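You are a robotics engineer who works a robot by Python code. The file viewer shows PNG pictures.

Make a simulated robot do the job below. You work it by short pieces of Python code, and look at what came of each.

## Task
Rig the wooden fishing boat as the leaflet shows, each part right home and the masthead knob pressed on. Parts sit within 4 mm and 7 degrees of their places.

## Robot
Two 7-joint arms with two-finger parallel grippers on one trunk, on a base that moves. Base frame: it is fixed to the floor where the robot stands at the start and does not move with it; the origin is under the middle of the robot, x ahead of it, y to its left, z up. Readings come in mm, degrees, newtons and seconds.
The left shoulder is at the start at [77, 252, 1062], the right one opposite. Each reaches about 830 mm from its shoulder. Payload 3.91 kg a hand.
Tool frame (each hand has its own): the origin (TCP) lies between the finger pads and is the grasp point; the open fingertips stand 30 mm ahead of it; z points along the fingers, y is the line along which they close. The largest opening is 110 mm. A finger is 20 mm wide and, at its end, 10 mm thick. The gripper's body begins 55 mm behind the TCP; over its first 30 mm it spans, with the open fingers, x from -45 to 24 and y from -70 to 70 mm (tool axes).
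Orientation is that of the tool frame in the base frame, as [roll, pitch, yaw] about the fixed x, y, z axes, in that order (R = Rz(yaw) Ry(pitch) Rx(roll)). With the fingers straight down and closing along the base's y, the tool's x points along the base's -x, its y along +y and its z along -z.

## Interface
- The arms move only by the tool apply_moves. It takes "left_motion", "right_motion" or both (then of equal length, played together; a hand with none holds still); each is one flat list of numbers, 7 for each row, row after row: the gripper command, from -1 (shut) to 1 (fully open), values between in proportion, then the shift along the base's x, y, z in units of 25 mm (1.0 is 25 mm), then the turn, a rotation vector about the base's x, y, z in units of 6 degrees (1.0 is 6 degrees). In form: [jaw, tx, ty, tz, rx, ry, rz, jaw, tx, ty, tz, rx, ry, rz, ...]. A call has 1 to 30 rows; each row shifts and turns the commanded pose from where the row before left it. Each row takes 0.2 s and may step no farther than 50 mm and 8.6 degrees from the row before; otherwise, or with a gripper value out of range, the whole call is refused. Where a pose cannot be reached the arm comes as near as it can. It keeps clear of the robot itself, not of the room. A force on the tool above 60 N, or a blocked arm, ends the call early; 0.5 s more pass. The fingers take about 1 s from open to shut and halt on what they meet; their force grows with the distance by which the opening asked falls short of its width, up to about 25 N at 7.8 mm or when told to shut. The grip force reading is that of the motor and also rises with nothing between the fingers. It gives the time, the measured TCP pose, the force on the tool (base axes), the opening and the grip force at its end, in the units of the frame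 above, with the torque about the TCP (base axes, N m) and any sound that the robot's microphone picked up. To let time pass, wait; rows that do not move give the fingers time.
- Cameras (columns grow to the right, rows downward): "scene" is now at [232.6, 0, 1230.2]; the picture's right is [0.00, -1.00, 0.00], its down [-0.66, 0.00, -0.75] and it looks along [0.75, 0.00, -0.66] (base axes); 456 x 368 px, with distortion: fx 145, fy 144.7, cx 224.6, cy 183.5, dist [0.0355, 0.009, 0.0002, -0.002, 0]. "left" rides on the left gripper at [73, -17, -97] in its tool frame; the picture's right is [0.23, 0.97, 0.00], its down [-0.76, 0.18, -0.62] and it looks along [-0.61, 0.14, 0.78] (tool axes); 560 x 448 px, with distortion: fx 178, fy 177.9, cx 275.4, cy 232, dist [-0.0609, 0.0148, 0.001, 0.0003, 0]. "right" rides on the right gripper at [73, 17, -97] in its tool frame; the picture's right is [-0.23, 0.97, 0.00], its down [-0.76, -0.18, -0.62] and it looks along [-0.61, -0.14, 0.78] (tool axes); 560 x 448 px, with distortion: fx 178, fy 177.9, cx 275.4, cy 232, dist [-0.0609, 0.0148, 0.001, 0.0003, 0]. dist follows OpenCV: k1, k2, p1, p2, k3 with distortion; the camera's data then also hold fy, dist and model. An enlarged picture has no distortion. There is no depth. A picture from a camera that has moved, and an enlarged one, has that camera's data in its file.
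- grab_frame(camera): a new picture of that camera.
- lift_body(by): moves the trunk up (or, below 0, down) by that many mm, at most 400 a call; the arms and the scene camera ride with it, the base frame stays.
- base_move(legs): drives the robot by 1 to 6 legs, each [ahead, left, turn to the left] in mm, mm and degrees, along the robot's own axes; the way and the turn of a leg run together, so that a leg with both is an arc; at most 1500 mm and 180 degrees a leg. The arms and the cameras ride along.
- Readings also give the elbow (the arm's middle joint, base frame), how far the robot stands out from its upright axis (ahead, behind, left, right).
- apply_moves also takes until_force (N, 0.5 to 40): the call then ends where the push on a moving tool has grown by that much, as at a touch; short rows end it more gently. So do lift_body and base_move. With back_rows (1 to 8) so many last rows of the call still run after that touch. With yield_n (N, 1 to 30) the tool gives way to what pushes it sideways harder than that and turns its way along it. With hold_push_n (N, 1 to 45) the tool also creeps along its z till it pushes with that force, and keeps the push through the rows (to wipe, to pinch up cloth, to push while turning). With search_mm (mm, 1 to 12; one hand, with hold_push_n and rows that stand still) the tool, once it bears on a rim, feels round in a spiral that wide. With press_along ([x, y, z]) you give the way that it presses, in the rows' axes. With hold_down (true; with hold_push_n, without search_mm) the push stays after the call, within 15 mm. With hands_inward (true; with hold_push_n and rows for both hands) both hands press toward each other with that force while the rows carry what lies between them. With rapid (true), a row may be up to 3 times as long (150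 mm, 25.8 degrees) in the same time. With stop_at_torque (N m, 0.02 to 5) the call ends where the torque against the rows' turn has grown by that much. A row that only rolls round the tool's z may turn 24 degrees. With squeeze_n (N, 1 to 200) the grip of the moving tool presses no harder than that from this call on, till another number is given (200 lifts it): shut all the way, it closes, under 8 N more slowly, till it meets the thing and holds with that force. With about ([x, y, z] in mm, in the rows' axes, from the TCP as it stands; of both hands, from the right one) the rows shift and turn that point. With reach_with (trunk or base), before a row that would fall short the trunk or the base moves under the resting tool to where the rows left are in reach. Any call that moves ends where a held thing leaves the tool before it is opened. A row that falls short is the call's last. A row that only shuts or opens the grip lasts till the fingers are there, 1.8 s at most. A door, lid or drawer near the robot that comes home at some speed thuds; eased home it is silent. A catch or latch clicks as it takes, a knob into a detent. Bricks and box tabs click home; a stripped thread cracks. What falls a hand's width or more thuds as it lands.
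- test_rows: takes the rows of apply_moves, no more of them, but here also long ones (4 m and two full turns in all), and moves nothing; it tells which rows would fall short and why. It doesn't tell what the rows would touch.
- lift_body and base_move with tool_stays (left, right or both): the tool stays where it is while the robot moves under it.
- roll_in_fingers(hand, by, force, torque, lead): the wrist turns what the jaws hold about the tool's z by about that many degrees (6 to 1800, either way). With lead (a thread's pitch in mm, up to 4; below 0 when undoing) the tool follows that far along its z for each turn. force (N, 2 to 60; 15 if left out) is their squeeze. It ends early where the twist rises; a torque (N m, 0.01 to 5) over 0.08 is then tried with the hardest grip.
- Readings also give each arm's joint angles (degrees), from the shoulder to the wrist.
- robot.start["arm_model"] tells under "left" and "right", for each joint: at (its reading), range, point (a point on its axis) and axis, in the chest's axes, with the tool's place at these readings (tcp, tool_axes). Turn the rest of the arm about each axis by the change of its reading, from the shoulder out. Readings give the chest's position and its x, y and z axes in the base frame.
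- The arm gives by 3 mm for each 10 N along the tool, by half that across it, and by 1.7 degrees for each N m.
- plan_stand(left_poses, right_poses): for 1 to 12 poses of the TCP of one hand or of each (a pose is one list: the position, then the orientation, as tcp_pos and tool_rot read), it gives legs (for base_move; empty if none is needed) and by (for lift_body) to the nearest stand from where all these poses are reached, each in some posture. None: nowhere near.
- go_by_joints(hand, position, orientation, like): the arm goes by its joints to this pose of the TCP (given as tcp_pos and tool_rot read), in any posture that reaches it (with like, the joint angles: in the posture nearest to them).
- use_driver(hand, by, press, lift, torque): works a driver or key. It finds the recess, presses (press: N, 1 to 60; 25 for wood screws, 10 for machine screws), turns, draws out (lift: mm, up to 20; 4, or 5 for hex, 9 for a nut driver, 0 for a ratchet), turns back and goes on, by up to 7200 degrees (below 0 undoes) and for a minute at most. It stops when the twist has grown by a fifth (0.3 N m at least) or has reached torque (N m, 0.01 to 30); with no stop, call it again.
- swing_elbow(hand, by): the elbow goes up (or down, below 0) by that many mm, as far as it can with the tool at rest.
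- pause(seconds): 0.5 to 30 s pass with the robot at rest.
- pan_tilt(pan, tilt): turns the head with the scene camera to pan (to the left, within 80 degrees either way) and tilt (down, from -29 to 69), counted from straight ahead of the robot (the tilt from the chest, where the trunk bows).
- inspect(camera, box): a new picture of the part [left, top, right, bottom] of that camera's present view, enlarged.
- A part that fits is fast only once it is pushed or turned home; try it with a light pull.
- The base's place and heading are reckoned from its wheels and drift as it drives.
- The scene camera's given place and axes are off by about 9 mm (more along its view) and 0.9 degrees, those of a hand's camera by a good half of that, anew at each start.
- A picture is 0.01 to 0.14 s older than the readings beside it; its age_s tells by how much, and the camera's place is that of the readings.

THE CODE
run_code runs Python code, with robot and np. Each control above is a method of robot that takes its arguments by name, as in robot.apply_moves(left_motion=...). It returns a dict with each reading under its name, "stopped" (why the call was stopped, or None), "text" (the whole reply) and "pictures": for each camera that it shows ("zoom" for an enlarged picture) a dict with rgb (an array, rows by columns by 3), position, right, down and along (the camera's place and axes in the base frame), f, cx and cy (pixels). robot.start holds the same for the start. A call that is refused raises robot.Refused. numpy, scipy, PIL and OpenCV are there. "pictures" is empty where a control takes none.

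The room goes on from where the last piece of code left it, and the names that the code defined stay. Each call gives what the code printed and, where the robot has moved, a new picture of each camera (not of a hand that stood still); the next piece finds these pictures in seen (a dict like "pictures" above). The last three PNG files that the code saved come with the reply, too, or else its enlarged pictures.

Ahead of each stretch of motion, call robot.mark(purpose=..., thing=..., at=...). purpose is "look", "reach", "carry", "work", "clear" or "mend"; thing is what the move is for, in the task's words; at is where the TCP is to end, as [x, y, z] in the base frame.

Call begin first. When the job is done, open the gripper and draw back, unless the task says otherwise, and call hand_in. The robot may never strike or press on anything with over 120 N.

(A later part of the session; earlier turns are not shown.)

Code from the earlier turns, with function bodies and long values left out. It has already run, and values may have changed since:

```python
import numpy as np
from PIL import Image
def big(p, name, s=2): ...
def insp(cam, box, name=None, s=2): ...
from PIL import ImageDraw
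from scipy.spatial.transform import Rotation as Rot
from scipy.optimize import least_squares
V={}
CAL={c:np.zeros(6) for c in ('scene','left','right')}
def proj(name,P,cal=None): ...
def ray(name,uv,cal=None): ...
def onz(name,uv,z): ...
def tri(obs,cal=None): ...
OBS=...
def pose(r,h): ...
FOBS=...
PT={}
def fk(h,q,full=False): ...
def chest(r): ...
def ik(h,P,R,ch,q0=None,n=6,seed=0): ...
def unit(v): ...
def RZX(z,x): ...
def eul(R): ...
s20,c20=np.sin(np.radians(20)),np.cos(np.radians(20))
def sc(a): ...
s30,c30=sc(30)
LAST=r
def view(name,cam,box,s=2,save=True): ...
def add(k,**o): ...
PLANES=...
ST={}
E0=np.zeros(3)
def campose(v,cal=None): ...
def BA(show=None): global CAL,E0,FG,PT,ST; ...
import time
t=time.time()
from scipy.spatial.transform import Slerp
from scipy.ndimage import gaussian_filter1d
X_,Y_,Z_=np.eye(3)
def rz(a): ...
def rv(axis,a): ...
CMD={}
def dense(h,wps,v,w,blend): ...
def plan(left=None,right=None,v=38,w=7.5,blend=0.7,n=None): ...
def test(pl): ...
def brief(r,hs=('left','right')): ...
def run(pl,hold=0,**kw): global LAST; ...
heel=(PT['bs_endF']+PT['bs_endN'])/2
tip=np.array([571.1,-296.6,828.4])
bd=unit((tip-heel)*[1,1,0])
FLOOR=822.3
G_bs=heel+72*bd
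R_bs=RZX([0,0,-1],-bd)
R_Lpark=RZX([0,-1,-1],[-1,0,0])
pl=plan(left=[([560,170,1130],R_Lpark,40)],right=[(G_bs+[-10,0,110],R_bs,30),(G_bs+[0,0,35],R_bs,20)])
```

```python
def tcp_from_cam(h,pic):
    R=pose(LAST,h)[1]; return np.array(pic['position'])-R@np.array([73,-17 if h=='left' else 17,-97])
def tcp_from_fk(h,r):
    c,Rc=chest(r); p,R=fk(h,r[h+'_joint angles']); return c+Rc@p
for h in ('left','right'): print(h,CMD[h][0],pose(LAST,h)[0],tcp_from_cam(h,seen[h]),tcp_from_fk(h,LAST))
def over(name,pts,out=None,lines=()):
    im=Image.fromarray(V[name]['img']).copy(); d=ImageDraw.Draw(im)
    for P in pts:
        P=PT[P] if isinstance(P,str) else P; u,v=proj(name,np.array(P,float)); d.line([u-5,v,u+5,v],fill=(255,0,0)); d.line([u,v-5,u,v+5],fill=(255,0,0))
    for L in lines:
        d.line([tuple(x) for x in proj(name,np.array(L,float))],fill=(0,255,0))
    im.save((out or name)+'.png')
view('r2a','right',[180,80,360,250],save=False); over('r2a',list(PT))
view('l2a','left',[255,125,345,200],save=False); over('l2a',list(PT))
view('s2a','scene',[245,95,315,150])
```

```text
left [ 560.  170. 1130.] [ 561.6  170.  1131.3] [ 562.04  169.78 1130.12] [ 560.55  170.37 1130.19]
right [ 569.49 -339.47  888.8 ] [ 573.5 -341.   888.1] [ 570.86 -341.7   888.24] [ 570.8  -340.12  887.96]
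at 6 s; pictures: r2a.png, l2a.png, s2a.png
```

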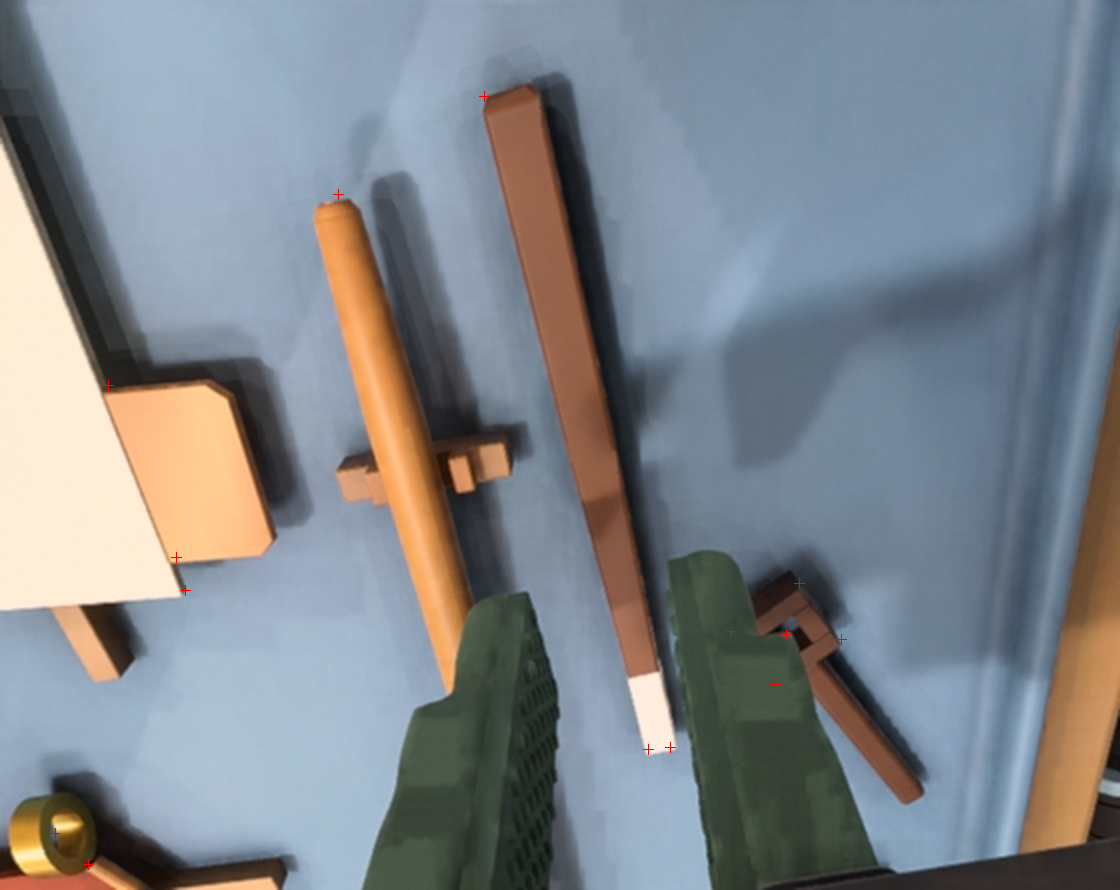

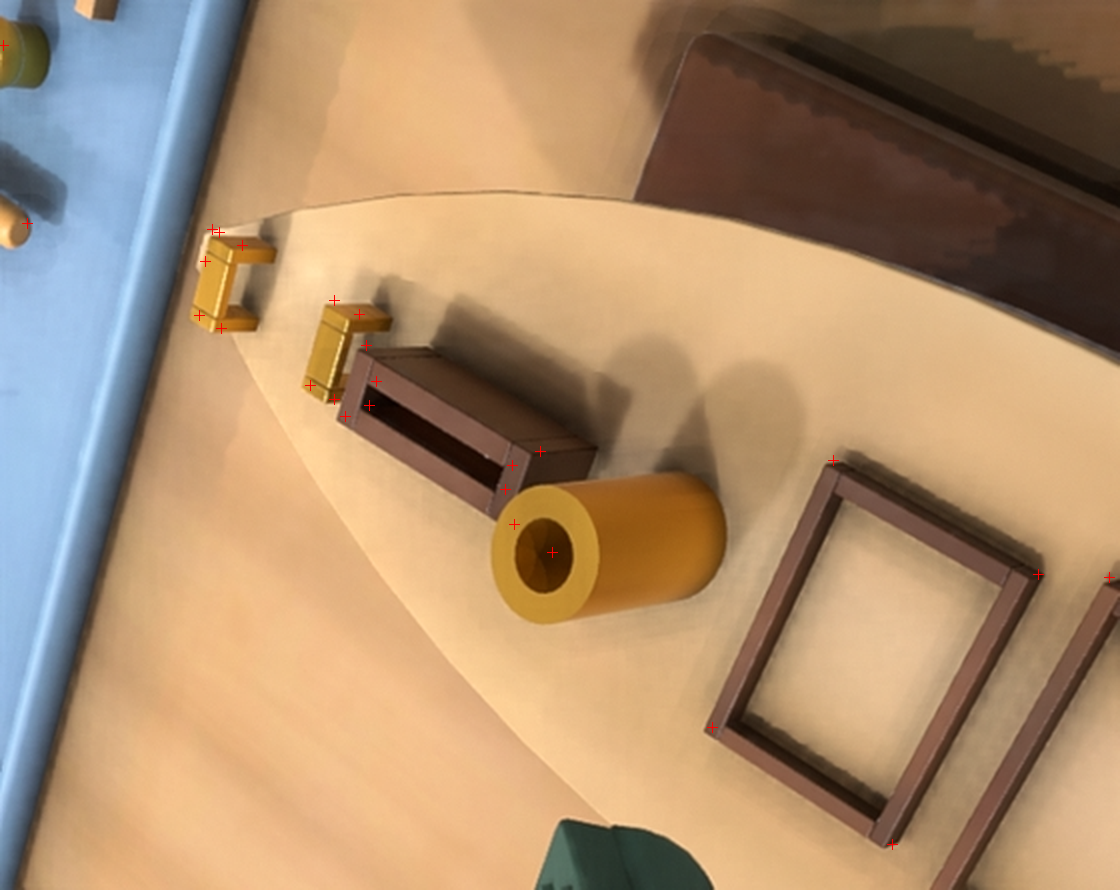

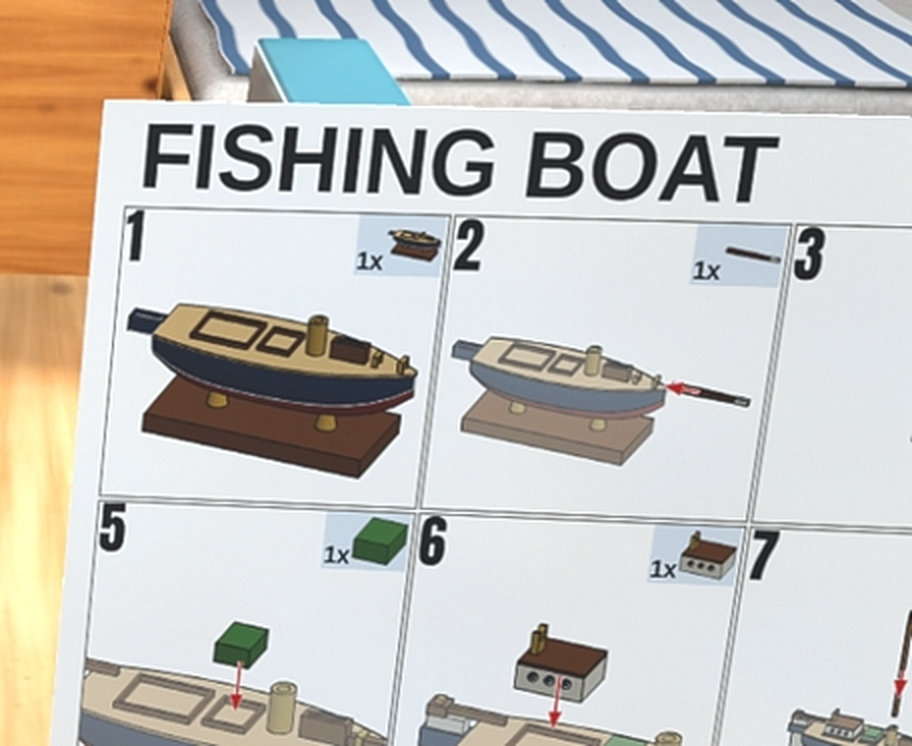

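```python
add('jib_tack',r2a=(182,597)); add('jt_rootB',r2a=(105,394)); add('jt_rootA',r2a=(172,563)); add('til_B',r2a=(797,590)); add('til_C',r2a=(839,645)); add('bs_tipF',r2a=(647,755)); add('bs_tipN',r2a=(676,751)); add('ringG',r2a=(53,835))
del OBS['bs_tipN']['l1c']
add('mast_hole',l2a=(544,556)); add('hatchF_NB',l2a=(827,464)); add('hatchF_NS',l2a=(1033,578)); add('hatchF_FB',l2a=(704,731)); add('hatchF_FS',l2a=(886,848))
add('slot_NB',l2a=(359,350)); add('slot_FB',l2a=(337,419)); add('slot_NS',l2a=(533,455)); add('js_NB',l2a=(368,385)); add('js_FB',l2a=(361,408)); add('js_NS',l2a=(505,469))
add('h2_NB',l2a=(327,305)); add('h2_FB',l2a=(302,387)); add('h2_NS',l2a=(351,318)); add('h2_FS',l2a=(327,402)); add('h1_NB',l2a=(211,237)); add('h1_FB',l2a=(191,318)); add('h1_NS',l2a=(235,249)); add('h1_FS',l2a=(214,331))
view('r2b','right',[225,20,345,110]); 
t=time.time(); BA(show=['mast_hole','h1_FB','h1_NB','h2_FB','h2_NB','bow_F','bs_endF','bs_endN','bs_tipF','bs_tipN','til_A','rs_NS','rs_FB','jib_tack','cabR_1']); print(time.time()-t)
```

```text
scene [-16.08   0.69   3.19  -0.13   0.21   0.69] [0.71 0.83 0.99 0.11 0.11 0.09]
left [ 1.8   5.   11.78  0.4   0.53  0.64] [0.35 0.5  0.88 0.09 0.1  0.09]
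right [-3.03  5.93  3.69 -0.21 -0.2   0.1 ] [0.36 0.52 0.94 0.1  0.1  0.09]
FG [ 9.67  0.65 29.9   0.04] E0 [-0.03  0.92 -0.01] rms 0.6484775399769359
{'left359': array([-0.38,  0.56,  0.29,  0.02,  0.  , -0.02]), 'left488': array([-0.19, -0.05, -0.71,  0.04,  0.02, -0.02]), 'left498': array([-0.37,  0.07,  0.05, -0.01, -0.  ,  0.03]), 'right231': array([ 0.6 , -0.28,  0.28, -0.02, -0.02,  0.01]), 'right371': array([ 0.57,  0.3 ,  0.22,  0.03, -0.  , -0.02]), 'right551': array([-0.14, -0.13, -0.18,  0.  ,  0.  , -0.01]), 'scene232': array([-0.18,  0.27,  0.13, -0.01,  0.01, -0.01]), 'scene372': array([ 0.19, -0.22, -0.14,  0.01, -0.01,  0.01])}
[(('til_hole', 'lT'), 2.8), (('hat_NL', 'r1d'), -2.6), (('bs_tipN', 'r2a'), -5.2), (('hat_NL', 's1d'), -2.9), (('jib_tack', 'sT'), 2.7)]
mast_hole [587.82  65.97 953.36] [0.62 0.5  0.74]
jib_tack [ 648.46 -357.62  833.97] [0.65 0.62 1.04]
cabR_1 [ 568.54 -474.21  846.64] [0.86 0.92 1.16]
bs_tipF [ 573.99 -296.2   829.07] [0.57 0.56 0.95]
bs_endF [ 571.01 -410.91  831.24] [0.68 0.74 1.1 ]
rs_NS [597.73 261.73 919.97] [0.91 0.88 0.88]
rs_FB [602.89 233.65 919.96] [0.88 0.82 0.88]
h1_FB [588.09 -31.73 930.64] [0.56 0.46 0.77]
h1_NB [574.65 -30.91 930.42] [0.56 0.46 0.77]
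h2_FB [589.88  -3.87 930.77] [0.58 0.48 0.77]
h2_NB [576.36  -2.99 930.51] [0.58 0.47 0.76]
bow_F [582.92 -43.22 919.41] [0.57 0.51 0.83]
bs_endN [ 563.43 -410.59  831.43] [0.68 0.78 1.14]
bs_tipN [ 569.16 -296.09  829.57] [0.66 0.59 1.05]
til_A [ 551.81 -321.5   831.97] [0.59 0.61 0.94]
32.37861919403076
at 6 s; pictures: r2b.png
```

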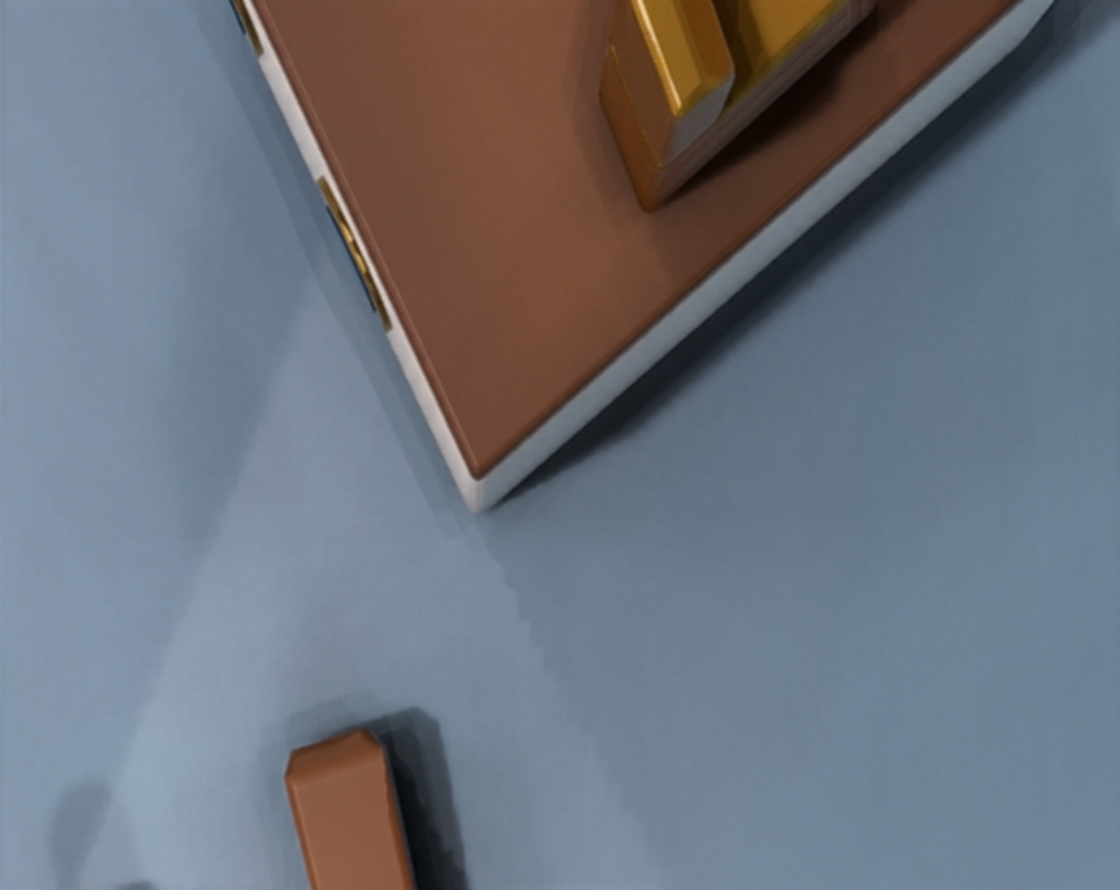

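```python
del OBS['bs_tipN']
FLOOR=823.0
def shift(h,d,w=None,R=None): return (CMD[h][0]+np.array(d,float),R,w)
def grip(h,w,**kw):
    global LAST
    r=robot.apply_moves(**{h+'_motion':[float(np.clip(w/55-1,-1,1)),0,0,0,0,0,0]},**kw); LAST=r; CMD[h][2]=w; brief(r,[h]); return r
r=run(plan(right=[shift('right',[-0.9,2.0,-33.6],18)],v=12),until_force=5)
if not r['stopped']: r=grip('right',0)
```

```text
t 7.6 stopped: None chest [199.5, -0.2, 1071.8]
right [ 570.  -337.8  855.1] err [ 1.41 -0.33 -0.1 ] [-0.2   0.11  0.16] F [-0.5, -1.4, 2.5] T [-0.02, -0.02, -0.04] w 18.3 g 0.1 q [-15.5, 118.9, 35.5, 122.0, 98.5, -67.1, -38.1]
  >> right joints allow a turn about the tool's z of: [220.0, -130.0]
t 8.2 stopped: None chest [199.5, -0.2, 1071.8]
right [ 569.9 -337.7  855. ] err [ 1.31 -0.23 -0.2 ] [-0.2   0.11  0.16] F [-0.7, 0.4, 0.4] T [0.02, 0.03, 0.03] w 6.2 g 25.3 q [-15.4, 118.9, 35.5, 122.1, 98.5, -67.0, -38.0]
  >> right joints allow a turn about the tool's z of: [220.0, -130.0]
at 8 s; pictures: scene, right
```

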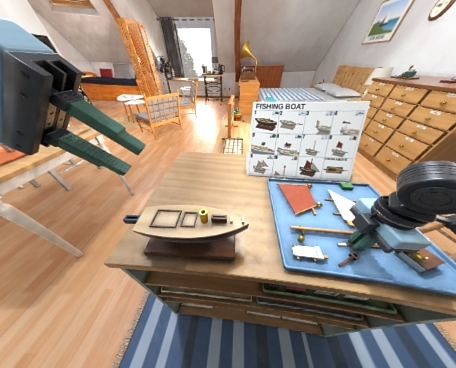

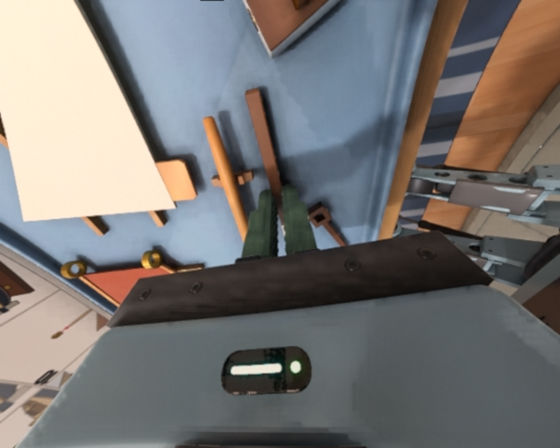

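```python
view('r3a','right',[215,70,335,240],save=False)
A_=unit([0.0686,0.9976,0]); N_=np.array([A_[1],-A_[0],0]); DECK=919.4
H1=(PT['h1_FB']+PT['h1_NB'])/2
R_bs2=RZX([0,0,-1],A_); T=H1-(8+73)*A_; T[2]=DECK+31.5+3; T+=[-1.0,0,0.5]
p=CMD['right'][0]
pl=plan(right=[(p+[0,0,40],rz(-8)@R_bs),((570,-250,965),rz(-90)@R_bs),(T+[0,-20,18],rz(-168)@R_bs),(T,R_bs2)],w=8.2); test(pl)
```

```text
{'right': 25} every row is in reach
at 8 s; pictures: scene, 060_zoom.png
```

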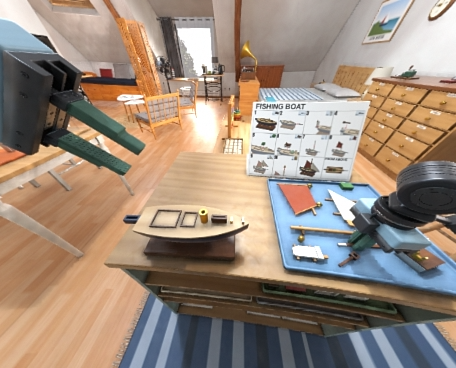

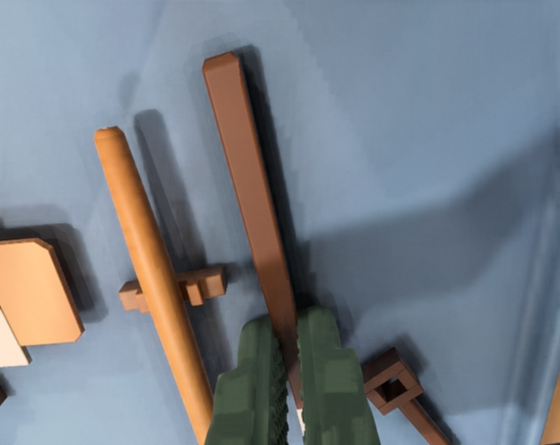

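```python
robot.mark(purpose='carry',thing='bowsprit',at=T.round(1).tolist())
r=run(pl)
view('r4a','right',[215,50,325,150]); view('s4a','scene',[215,200,275,245]); view('l4a','left',[250,125,310,175])
print(tcp_from_cam('right',r['pictures']['right']))
```

```text
t 13.7 stopped: None chest [200.4, -0.5, 1073.0]
right [ 576.7 -115.   955. ] err [ 1.89 -2.87  0.6 ] [ 0.1  -0.01  0.93] F [-0.5, -0.2, -0.1] T [0.0, -0.02, -0.04] w 6.2 g 24.8 q [-35.6, 146.7, 79.2, 115.4, 107.5, -83.8, 172.5]
  >> right joints allow a turn about the tool's z of: [0.0, -340.0]
Traceback (most recent call last):
  File "code26", line 5, in <module>
    print(tcp_from_cam('right',r['pictures']['right']))
                               ~~~~~~~~~~~~~^^^^^^^^^
KeyError: 'right'
at 14 s; pictures: scene, right, r4a.png, s4a.png, l4a.png
```

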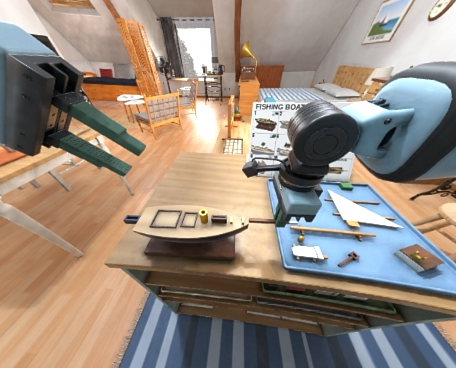

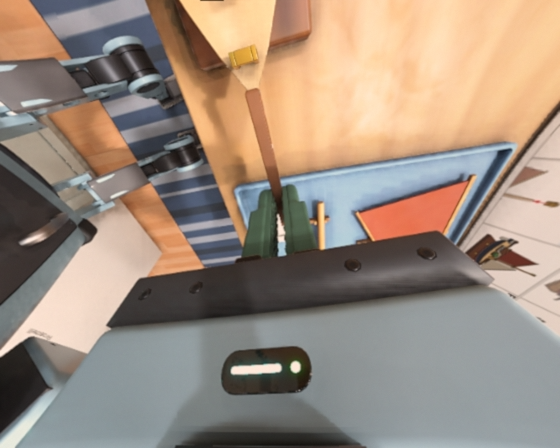

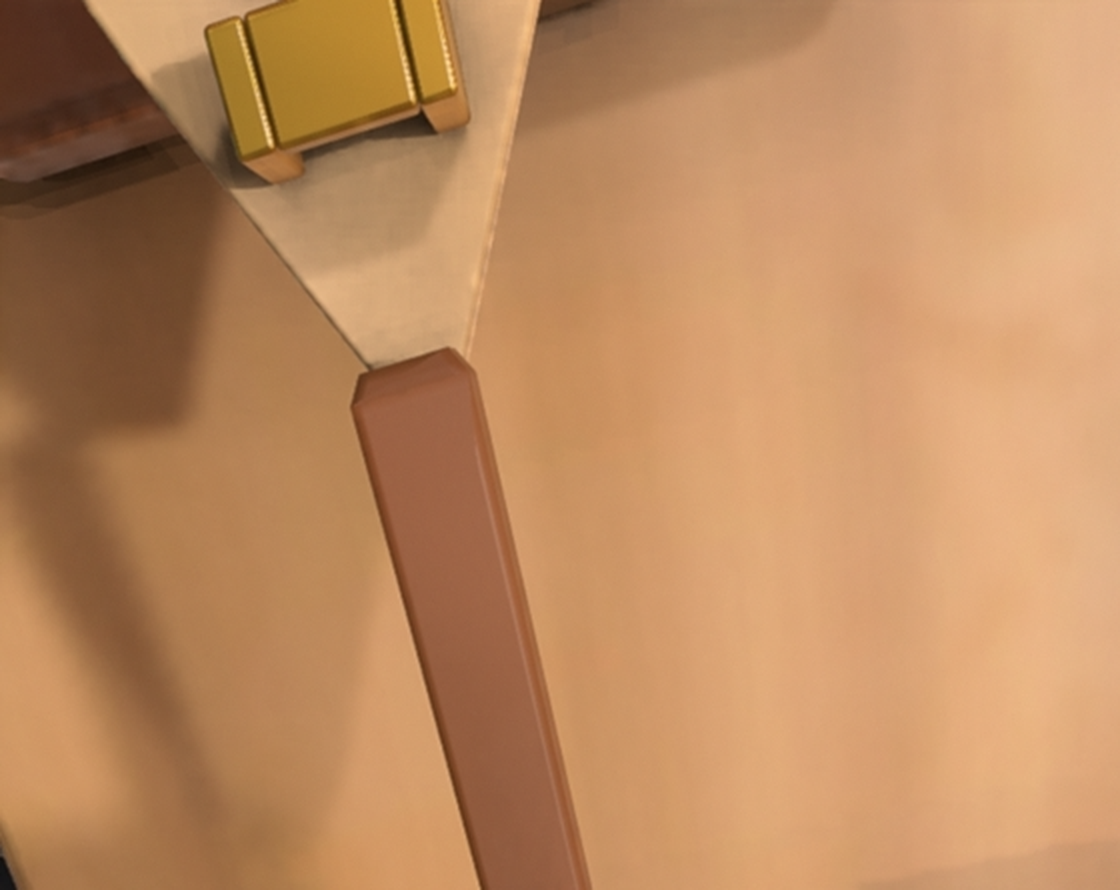

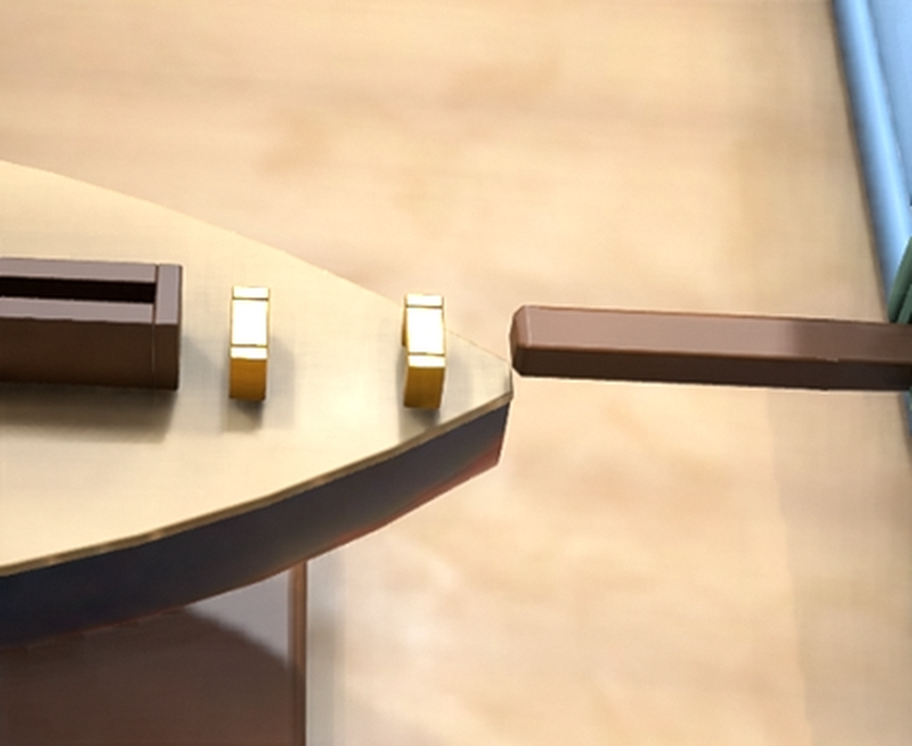

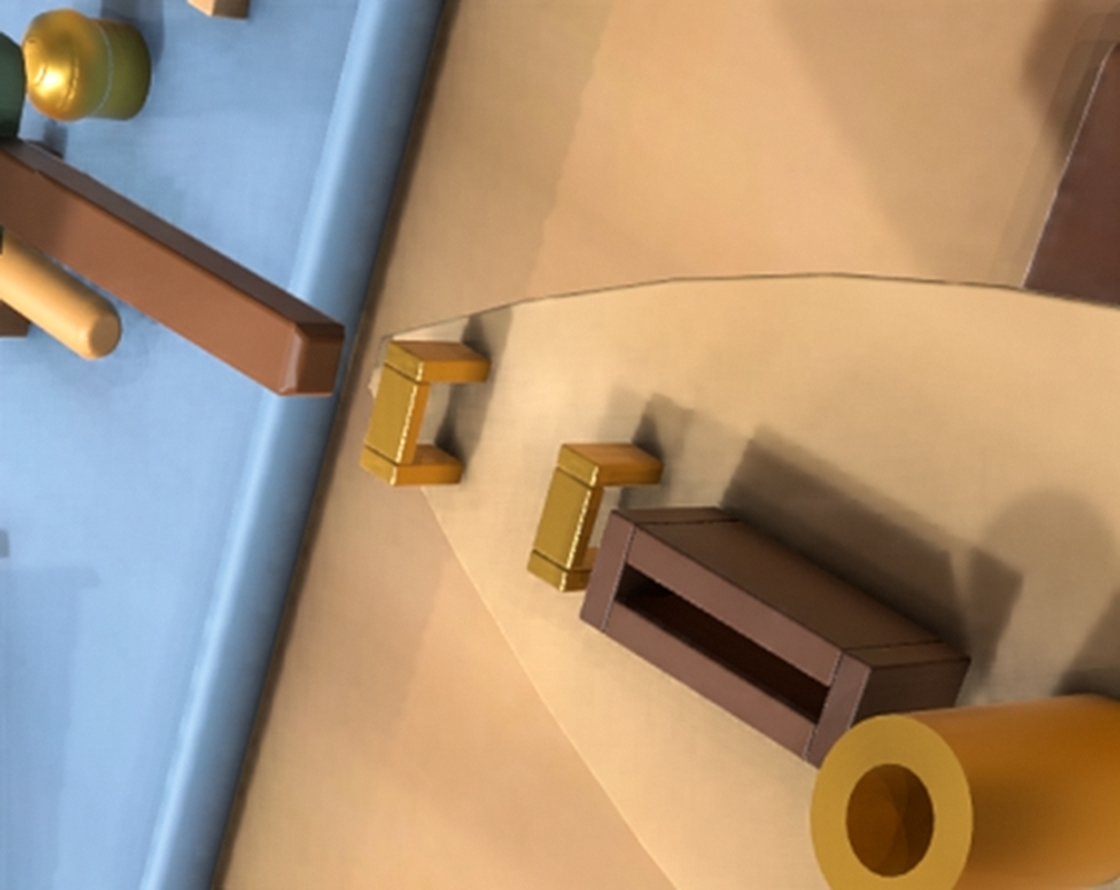

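```python
def pnp(obs,sp=.7,sr=.08):
    # obs: {view:{pt:uv}} all of one station
    st=V[next(iter(obs))]['st']
    def res(s):
        cal=dict(CAL,ST={st:s},E0=E0); r=list(s/np.array([sp]*3+[sr]*3))
        for n,o in obs.items():
            for k,uv in o.items():
                P=PT[k]; sg=np.hypot(1.2,V[n]['f']/np.linalg.norm(P-V[n]['pos'])*0.15); r+=list((proj(n,P,cal)-uv)/sg)
        return np.array(r)
    s=least_squares(res,np.zeros(6),loss='soft_l1'); ST[st]=s.x; print('pnp',st,s.x,'max res',np.abs(s.fun[6:]).max().round(1))
BO=np.array([587.82,65.97,DECK])   # boat frame: (port, aft, up) from the mast's foot
def bf(P): d=np.array(P)-BO; return np.stack([d@N_,d@A_,d@Z_],-1)
def fb(q): return BO+q[0]*N_+q[1]*A_+q[2]*Z_
def htcp(name):
    v=V[name]; h=v['cam']; s=ST.get(v['st'],np.zeros(6)); R=pose(LAST,h)[1]
    return v['pos']+s[:3]-R@np.array([73,-17 if h=='left' else 17,-97])
pnp({'r4a':{'h1_NB':(241,160),'h1_FB':(460,89),'h1_NS':(205,27)}})
pnp({'s4a':{'h1_FB':(443,295),'h1_FS':(406,294),'h1_NB':(445,367),'h1_NS':(407,366),'h2_FB':(269,287),'h2_FS':(232,286),'h2_NB':(268,359),'h2_NS':(230,358),'slot_FB':(181,265),'slot_NB':(178,325)}})
pnp({'l4a':{'h1_NB':(391,341),'h1_FB':(361,464),'h1_FS':(395,486),'h2_NB':(564,445),'h2_FB':(526,569),'h2_FS':(564,592),'slot_NB':(613,511),'slot_FB':(580,618),'mast_hole':(891,820)}})
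for k in ['h1_NB','h1_FB','h1_NS','h1_FS','h2_NB','h2_FB','slot_NB','slot_FB','bow_F','bow_N']: print(k,bf(PT[k]))
a,e=tri({'r4a':(353,407),'s4a':(520,347),'l4a':(295,330)}); print('heel N',bf(a),e)
b,e=tri({'r4a':(476,378),'s4a':(524,306),'l4a':(273,392)}); print('heel F',bf(b),e)
zt=(a[2]+b[2])/2
for uv in [(353,407),(481,888),(476,378),(590,888)]: print(bf(onz('r4a',uv,zt)))
for uv in [(524,306),(800,317),(520,347),(800,359)]: print('s',bf(onz('s4a',uv,zt)))
print(htcp('r4a'),bf(htcp('r4a')),CMD['right'][0])
test(plan(right=[shift('right',[0,8,-3]),shift('right',[3.6,54,-3])],v=10))
```

```text
pnp ('right', (np.float64(596.4), np.float64(-43.9), np.float64(1052.3))) [ 1.    0.96 -0.66  0.01 -0.02  0.01] max res 1.9
pnp ('scene', (np.float64(372.4), np.float64(0.0), np.float64(1231.0))) [ 0.09 -0.13  0.06 -0.01 -0.01 -0.  ] max res 1.5
pnp ('left', (np.float64(488.8), np.float64(226.5), np.float64(1210.4))) [-0.3  -0.15 -0.51  0.05  0.04 -0.03] max res 1.1
h1_NB [ -6.49 -97.55  11.02]
h1_FB [  6.97 -97.45  11.24]
h1_NS [ -6.69 -91.89  10.97]
h1_FS [  6.94 -92.    11.04]
h2_NB [ -6.7  -69.58  11.11]
h2_FB [  6.84 -69.54  11.37]
slot_NB [ -5.51 -55.51  17.64]
slot_FB [  5.62 -55.48  17.88]
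bow_F [   2.61 -109.27    0.01]
bow_N [  -2.74 -109.43    0.02]
heel N [  -3.42 -109.85   13.42] [0.45 0.68 0.46]
heel F [   4.26 -110.68   13.66] [0.4  0.51 0.46]
[  -3.51 -110.29   13.54]
[  -3.26 -140.01   13.54]
[   4.65 -110.62   13.54]
[   4.95 -141.84   13.54]
s [   3.83 -110.37   13.54]
s [   4.12 -153.91   13.54]
s [  -3.93 -109.21   13.54]
s [  -3.76 -152.64   13.54]
[ 576.61 -114.78  954.51] [   1.22 -181.1    35.11] [ 574.81 -112.13  954.4 ]
{'right': 8} right hand would fall short: row 2, 3, 4, 5, 6, 7 (row 2: joint 2, 7 at its end (1 is at the shoulder); short by 8.0 mm and 0.0 degrees; another posture of the arm reaches the last pose; with reach_with the robot looks for a place from which the rows are in reach)
at 14 s; pictures: scene
```

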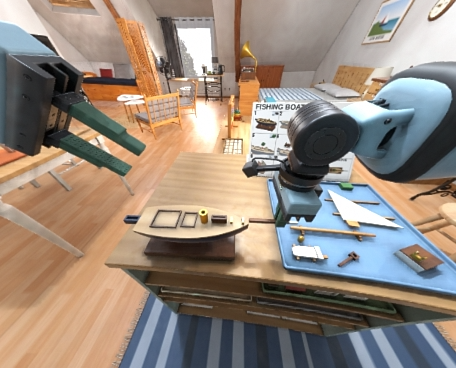

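```python
ch=chest(LAST); qn=np.array(LAST['right_joint angles'])
def fkb(h,q,ch=None):
    c,Rc=ch or chest(LAST); p,R,pts=fk(h,q,True); return c+Rc@p,Rc@R,c+pts@Rc.T
def family(h,P,R,q0,j=2,vals=()):
    c,Rc=chest(LAST); Pc=Rc.T@(np.array(P)-c); Rt=Rc.T@R; out=[]
    for v in vals:
        def res(q):
            p,r=fk(h,q); return np.r_[p-Pc,np.degrees(Rot.from_matrix(r@Rt.T).as_rotvec())*3,q[j]-v]
        s=least_squares(res,q0); q0=s.x; out.append(s.x); print(round(s.cost,2),s.x.round(0),'elbow',fkb(h,s.x)[2][3].round(0))
    return out
print('A'); family('right',[580,-58,951],R_bs2,np.array([137,28,-93,110,103,-90,171.]),vals=[-110,-95,-80,-65,-50,-35])
print('B'); family('right',[580,-58,951],R_bs2,np.array([137,28,-93,110,-77,90,-9.]),vals=[-110,-95,-80,-65,-50,-35])
for nm,qs in (('A',[137,28,-93,110,103,-90,171.]),('B',[137,28,-93,110,-77,90,-9.])):
    e,q0=ik('right',[540,-200,1060],R_bs2,ch,q0=qn,n=1); e1,q1=ik('right',[540,-200,1060],R_bs2,ch,q0=np.array(qs),n=1); print(nm,e,q0.round(),e1,q1.round())
    for u in np.linspace(0,1,9):
        p,R,pts=fkb('right',q0+(q1-q0)*u); print('  ',p.round(0),R[:,2].round(2))
```

```text
A
0.0 [ 152.   21. -110.  110.  114.  -74.  174.] elbow [ 500. -347. 1213.]
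0.0 [139.  24. -95. 110. 105. -87. 178.] elbow [ 521. -361. 1151.]
0.0 [ 126.   24.  -80.  110.   97. -100.  181.] elbow [ 534. -358. 1086.]
0.0 [ 112.   20.  -65.  110.   88. -113.  181.] elbow [ 538. -339. 1020.]
0.0 [ 100.   12.  -50.  110.   77. -129.  179.] elbow [ 530. -298.  953.]
0.0 [  88.   -1.  -35.  110.   57. -146.  168.] elbow [ 506. -228.  895.]
B
0.0 [ 152.   21. -110.  110.  -66.   74.   -6.] elbow [ 500. -347. 1213.]
0.0 [139.  24. -95. 110. -75.  87.  -2.] elbow [ 521. -361. 1151.]
0.0 [126.  24. -80. 110. -83. 100.   1.] elbow [ 534. -358. 1086.]
0.0 [112.  20. -65. 110. -92. 113.   1.] elbow [ 538. -339. 1020.]
0.0 [ 100.   12.  -50.  110. -103.  129.   -1.] elbow [ 530. -298.  953.]
0.0 [  88.   -1.  -35.  110. -123.  146.  -12.] elbow [ 506. -228.  895.]
A 0.0018540713455282012 [ -2. 137.  60. 119. 129. -83. 157.] 0.001999053453966135 [ 151.   48.  -88.  119.  118. -100.  168.]
   [ 540. -200. 1060.] [-0.  0. -1.]
   [ 539. -298. 1089.] [ 0.09  0.03 -1.  ]
   [ 521. -367. 1091.] [ 0.14  0.14 -0.98]
   [ 510. -395. 1070.] [ 0.17  0.29 -0.94]
   [ 515. -382. 1045.] [ 0.14  0.43 -0.89]
   [ 530. -338. 1033.] [ 0.06  0.51 -0.86]
   [ 541. -279. 1037.] [-0.03  0.46 -0.89]
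   [ 542. -228. 1047.] [-0.06  0.28 -0.96]
   [ 540. -200. 1060.] [-0.  0. -1.]
B 0.0018540713455282012 [ -2. 137.  60. 119. 129. -83. 157.] 0.0010983389303986903 [147.  48. -83. 119. -63. 103. -11.]
   [ 540. -200. 1060.] [-0.  0. -1.]
   [ 639. -279. 1129.] [ 0.61  0.12 -0.78]
   [ 673. -356. 1221.] [ 0.94  0.18 -0.3 ]
   [ 655. -386. 1283.] [0.93 0.33 0.17]
   [ 616. -350. 1299.] [0.67 0.6  0.44]
   [ 565. -266. 1269.] [0.25 0.89 0.37]
   [ 517. -184. 1192.] [-0.15  0.99 -0.07]
   [ 503. -157. 1098.] [-0.27  0.68 -0.68]
   [ 540. -200. 1060.] [-0.  0. -1.]
at 14 s; pictures: none, as the robot has not moved
```

```python
c1,Rc1=chest(LAST); chn=(c1+[0,100,0],Rc1)
print(ik('right',[580,-58,951],R_bs2,chn,q0=qn,n=1)); print(ik('right',[576,-115,954],R_bs2,chn,q0=qn,n=1))
qA=np.array([130,20,-85,100,100,-90,40.]); qL=np.array(LAST['left_joint angles'])
s15,c15=sc(15)
for n,h,P,R in [('til put','right',(600,245,965),RZX([0,0,-1],[0,-1,0])),('til pick','right',(535,-305,856),RZX([0,0,-1],[-.42,.9,0])),
 ('hatch pick','right',(800,-462,860),RZX([0,0,-1],[-1,0,0])),('hatch pick15','right',(795,-462,860),RZX([s15,0,-c15],[-1,0,0])),('hatch pick25','right',(790,-462,860),RZX([.42,0,-.9],[-1,0,0])),
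 ('cab put','right',(593,160,960),RZX([0,0,-1],[0,-1,0])),('main pick','right',(750,-260,856),RZX([0,0,-1],[-1,0,0])),
 ('mast put','right',(580,50,1020),RZX([.3,.8,-.5],[0,0,-1])),('knob put','right',(587,66,1180),RZX([0,s30,-c30],[-1,0,0])),
 ('rud put','left',(600,250,955),RZX([0,0,-1],[0,-1,0])),('jib put','left',(585,-20,1050),RZX([0,0,-1],[0,-1,0])),
 ('main hi','left',(592,150,1200),RZX([0,-c20,-s20],[0,0,1])),('main lo','left',(592,150,1000),RZX([0,-c20,-s20],[0,0,1]))]:
    e,q=ik(h,P,R,chn,q0=qA if h=='right' else qL,n=1); print(n,round(e,1),q.round())
```

```text
(np.float64(0.0026662532200810414), array([-24.49, 142.25,  65.02, 117.77, 111.91, -75.82, 165.49]))
(np.float64(0.0019173955259106949), array([-17.61, 134.36,  56.92, 120.68, 112.67, -75.16, 157.97]))
til put 0.0 [135. -12. -89.  70. 103. -92.  -8.]
til pick 0.0 [101.  84. -71. 124.  87. -90. 105.]
hatch pick 11.3 [119.  33. -74.  11.  75. -88. -23.]
hatch pick15 0.0 [112.  52. -70.  46.  79. -79.  -7.]
hatch pick25 0.0 [107.  60. -70.  61.  81. -67.  -1.]
cab put 0.0 [135.   4. -90.  90. 103. -91.  -4.]
main pick 0.0 [120.  48. -89.  75.  89. -89.  28.]
mast put 0.0 [104.  48. -58. 133.  80. -53.  15.]
knob put 0.0 [140.  26. -62.  94. 117. -93.  81.]
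rud put 0.0 [136.  39. -92. 113. -77.  92. -16.]
jib put 0.0 [147.  -8. -88.  72. -66.  95.  -9.]
main hi 0.0 [124.  42. -55. 108. -54.  57. -19.]
main lo 0.0 [ 97.  48. -59. 119. -66.  45. -34.]
at 14 s; pictures: none, as the robot has not moved
```

```python
robot.mark(purpose='carry',thing='bowsprit',at=[577,-115,954])
r=robot.base_move(legs=[[0,100,0]],tool_stays='right'); LAST=r; CMD['left'][0]=CMD['left'][0]+[0,100,0]; brief(r); print(r['robot x, y, heading'])
EP=2
view('r5a','right',[215,30,325,130]); view('s5a','scene',[240,195,320,255]); view('l5a','left',[262,145,322,195])
```

```text
t 16.4 stopped: None chest [200.2, 99.5, 1072.5]
left [ 561.7  269.8 1130.1] err [ 1.7 -0.2  0.1] [-0.2 -0.2  0.2] F [0.4, 0.0, -0.2] T [0.02, 0.02, 0.01] w 40.0 g 0.1 q [126.3, 56.9, -56.5, 113.1, -52.0, 81.2, -113.4]
right [ 577.6 -113.9  955. ] err [ 2.79 -1.77  0.6 ] [ 0.1  -0.01  1.13] F [-0.2, -0.8, -0.1] T [-0.01, 0.01, -0.01] w 6.2 g 25.0 q [-33.7, 129.9, 77.0, 120.4, 106.0, -87.3, 161.2]
[137.8, 96.5, 0.1]
at 16 s; pictures: scene, left, r5a.png, s5a.png, l5a.png
```

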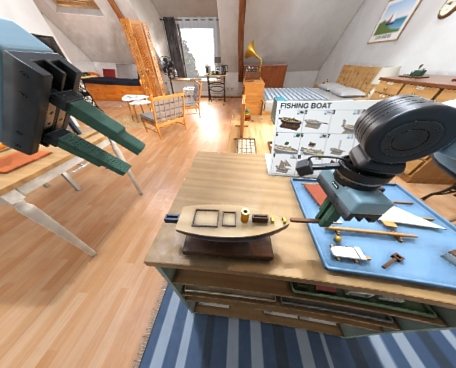

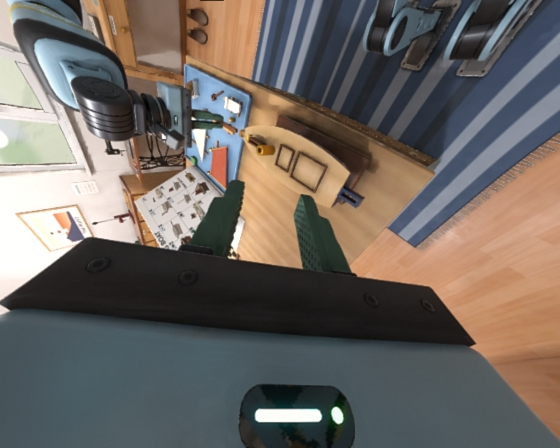

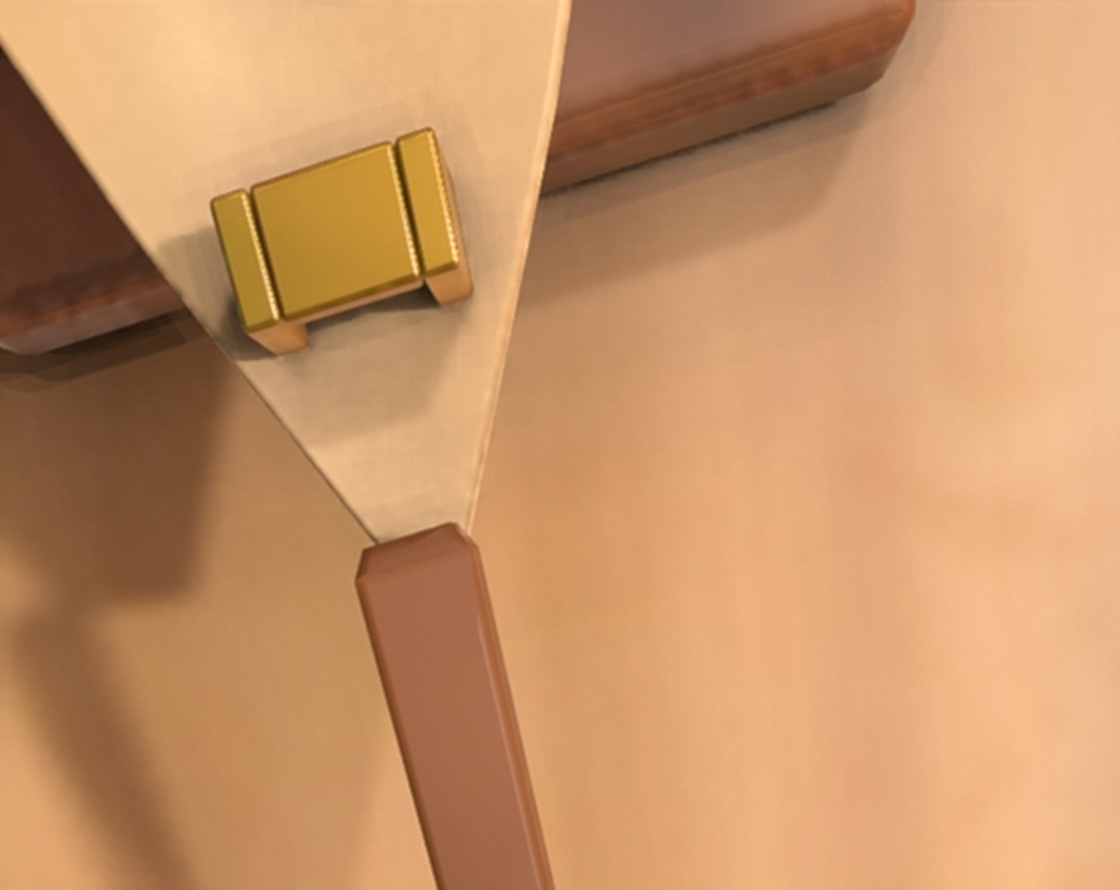

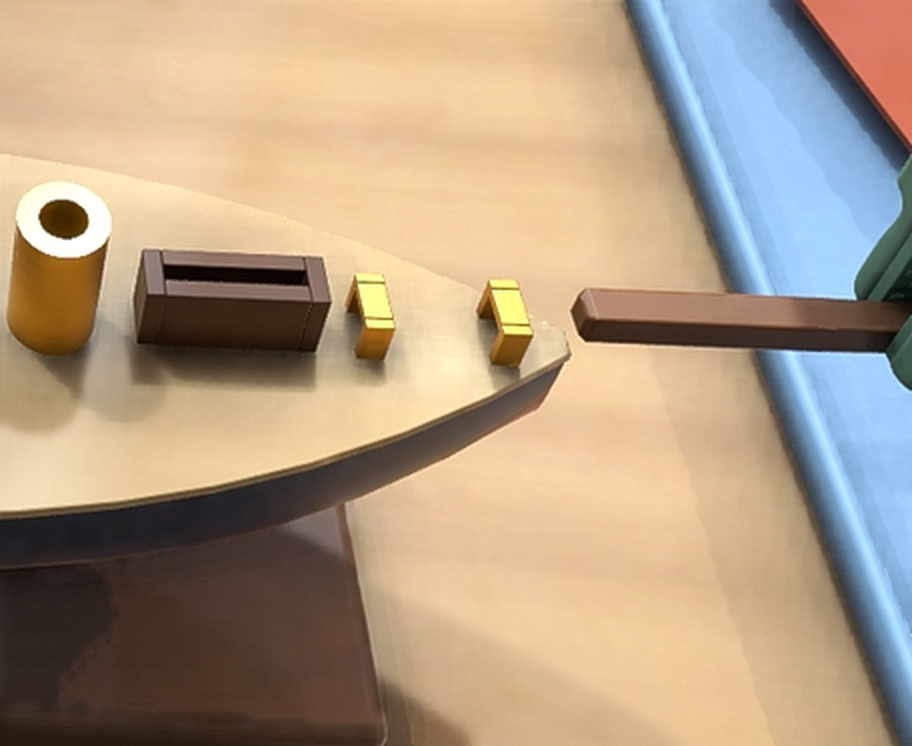

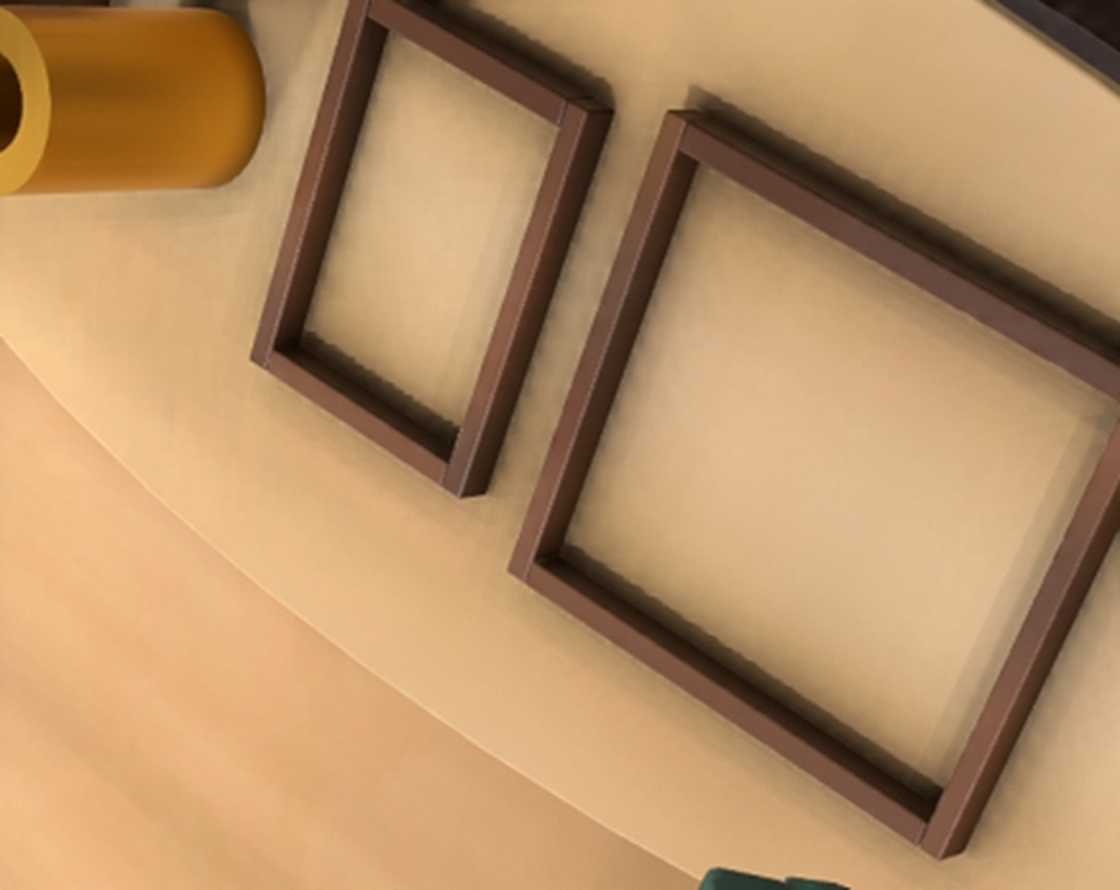

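```python
pnp({'r5a':{'h1_NB':(248,333),'h1_FB':(463,265),'h1_NS':(209,198),'h1_FS':(433,127)}},sp=1.5,sr=.12)
pnp({'s5a':{'h1_FB':(517,280),'h1_FS':(488,279),'h1_NB':(532,336),'h1_NS':(502,335),'h2_FB':(383,274),'h2_FS':(355,273),'h2_NB':(395,330),'h2_NS':(364,329),'slot_FB':(322,256),'slot_NB':(331,303),'slot_FS':(142,249),'slot_NS':(146,294),'mast_hole':(63,218)}},sp=1.5,sr=.12)
pnp({'l5a':{'hatchF_NS':(589,112),'hatchF_FB':(249,357),'hatchF_FS':(461,498),'cab_NB':(670,111),'cab_FB':(508,571),'cab_FS':(941,860)}},sp=1.5,sr=.12)
a,e=tri({'r5a':(357,581),'s5a':(586,320)}); print('heel N',bf(a),e)
b,e=tri({'r5a':(480,552),'s5a':(585,289)}); print('heel F',bf(b),e)
zt=(a[2]+b[2])/2
for uv in [(357,581),(437,888),(480,552),(553,888)]: print(bf(onz('r5a',uv,zt)))
for uv in [(585,289),(850,299),(586,320),(850,331)]: print('s',bf(onz('s5a',uv,zt)))
print(htcp('r5a'),bf(htcp('r5a')))
# inner opening of hoop 1
for uv in [(279,323),(424,277)]: print('hoop in',bf(onz('r5a',uv,DECK+11.1)))
print(pose(LAST,'right')[1][:,0],A_)
```

```text
pnp ('right', (np.float64(597.5), np.float64(-42.1), np.float64(1052.1))) [-0.15 -0.56 -2.96 -0.01 -0.    0.  ] max res 1.7
pnp ('scene', (np.float64(373.4), np.float64(99.6), np.float64(1229.2))) [ 0.43 -1.21 -0.55 -0.04  0.01  0.01] max res 1.9
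pnp ('left', (np.float64(488.8), np.float64(326.3), np.float64(1210.3))) [-0.23 -0.72 -0.21  0.08  0.03 -0.02] max res 3.2
heel N [  -3.29 -109.64   12.19] [0.64 0.64]
heel F [   4.52 -110.63   12.71] [0.16 0.16]
[  -3.59 -110.2    12.45]
[  -3.45 -127.95   12.45]
[   4.59 -110.48   12.45]
[   4.76 -129.73   12.45]
s [   4.63 -110.89   12.45]
s [   5.18 -165.12   12.45]
s [  -3.16 -108.95   12.45]
s [  -2.82 -162.02   12.45]
[ 576.81 -114.57  952.01] [   1.4  -180.87   32.61]
hoop in [ -4.5  -97.61  11.1 ]
hoop in [  4.6  -97.58  11.1 ]
[0.05 1.   0.  ] [0.07 1.   0.  ]
at 16 s; pictures: none, as the robot has not moved
```

```python
view('l5b','left',[228,115,278,155])
over('l5b',['h1_NB','h1_FB','h1_FS','h1_NS','h2_NB','h2_FB','h2_FS','slot_NB','slot_FB','mast_hole',fb([-3.45,-110.2,13.3]),fb([4.55,-110.4,13.3])])
```

```text
at 16 s; pictures: l5b.png
```

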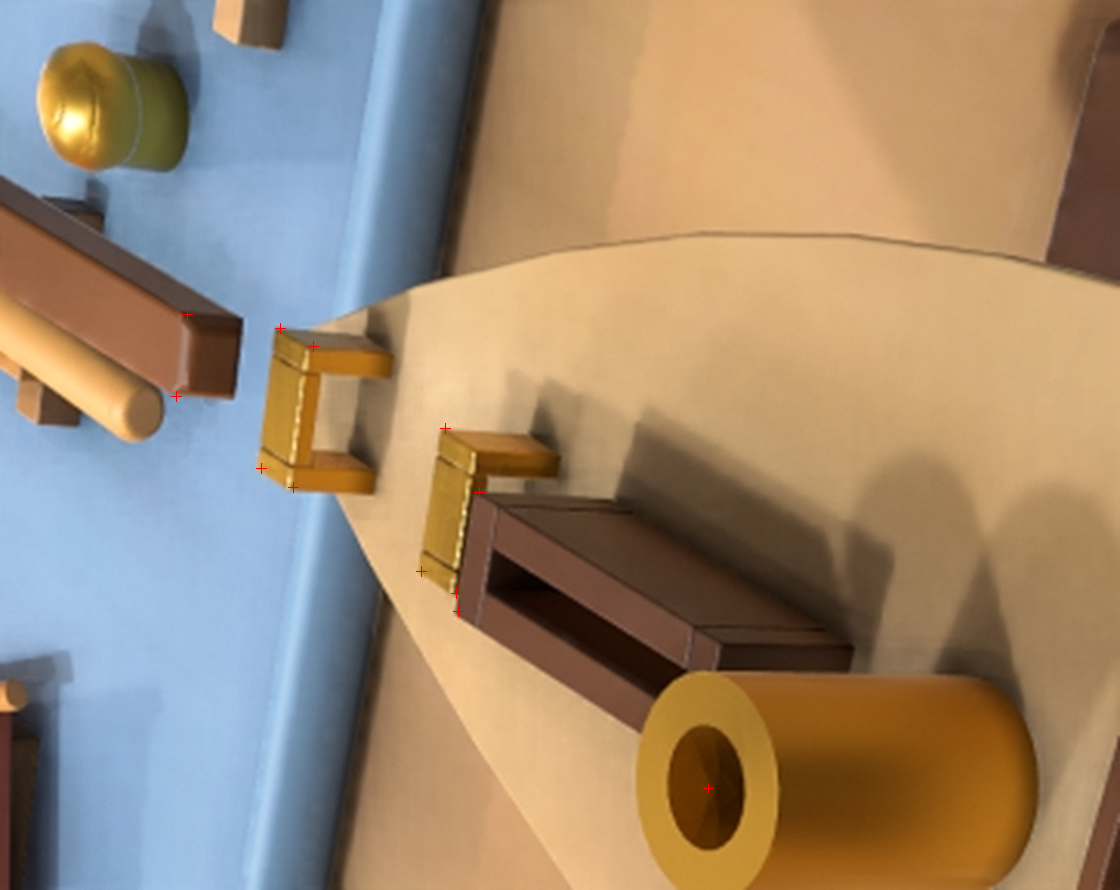

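```python
p,R=pose(LAST,'right'); CMD['right']=[np.array([577.0,-114.0,954.8]),R,0]
robot.mark(purpose='carry',thing='bowsprit',at=[576.5,-106,950])
r=run(plan(right=[shift('right',8*A_-1.1*N_-5.0*Z_,R=rz(-0.5)@R)],v=4),until_force=3)
view('r6a','right',[215,50,305,130]); view('l6a','left',[228,115,278,155]); view('s6a','scene',[262,200,312,240])
```

```text
t 17.7 stopped: None chest [200.2, 100.0, 1072.5]
right [ 575.7 -105.2  950.8] err [-0.75  0.74  1.  ] [ 0.01  0.1  -0.1 ] F [0.3, 0.0, 0.4] T [0.02, 0.0, 0.02] w 6.2 g 24.6 q [-34.0, 131.1, 76.6, 120.7, 105.8, -86.3, 163.0]
  >> right joints allow a turn about the tool's z of: [10.0, -340.0]
at 18 s; pictures: scene, right, r6a.png, l6a.png, s6a.png
```

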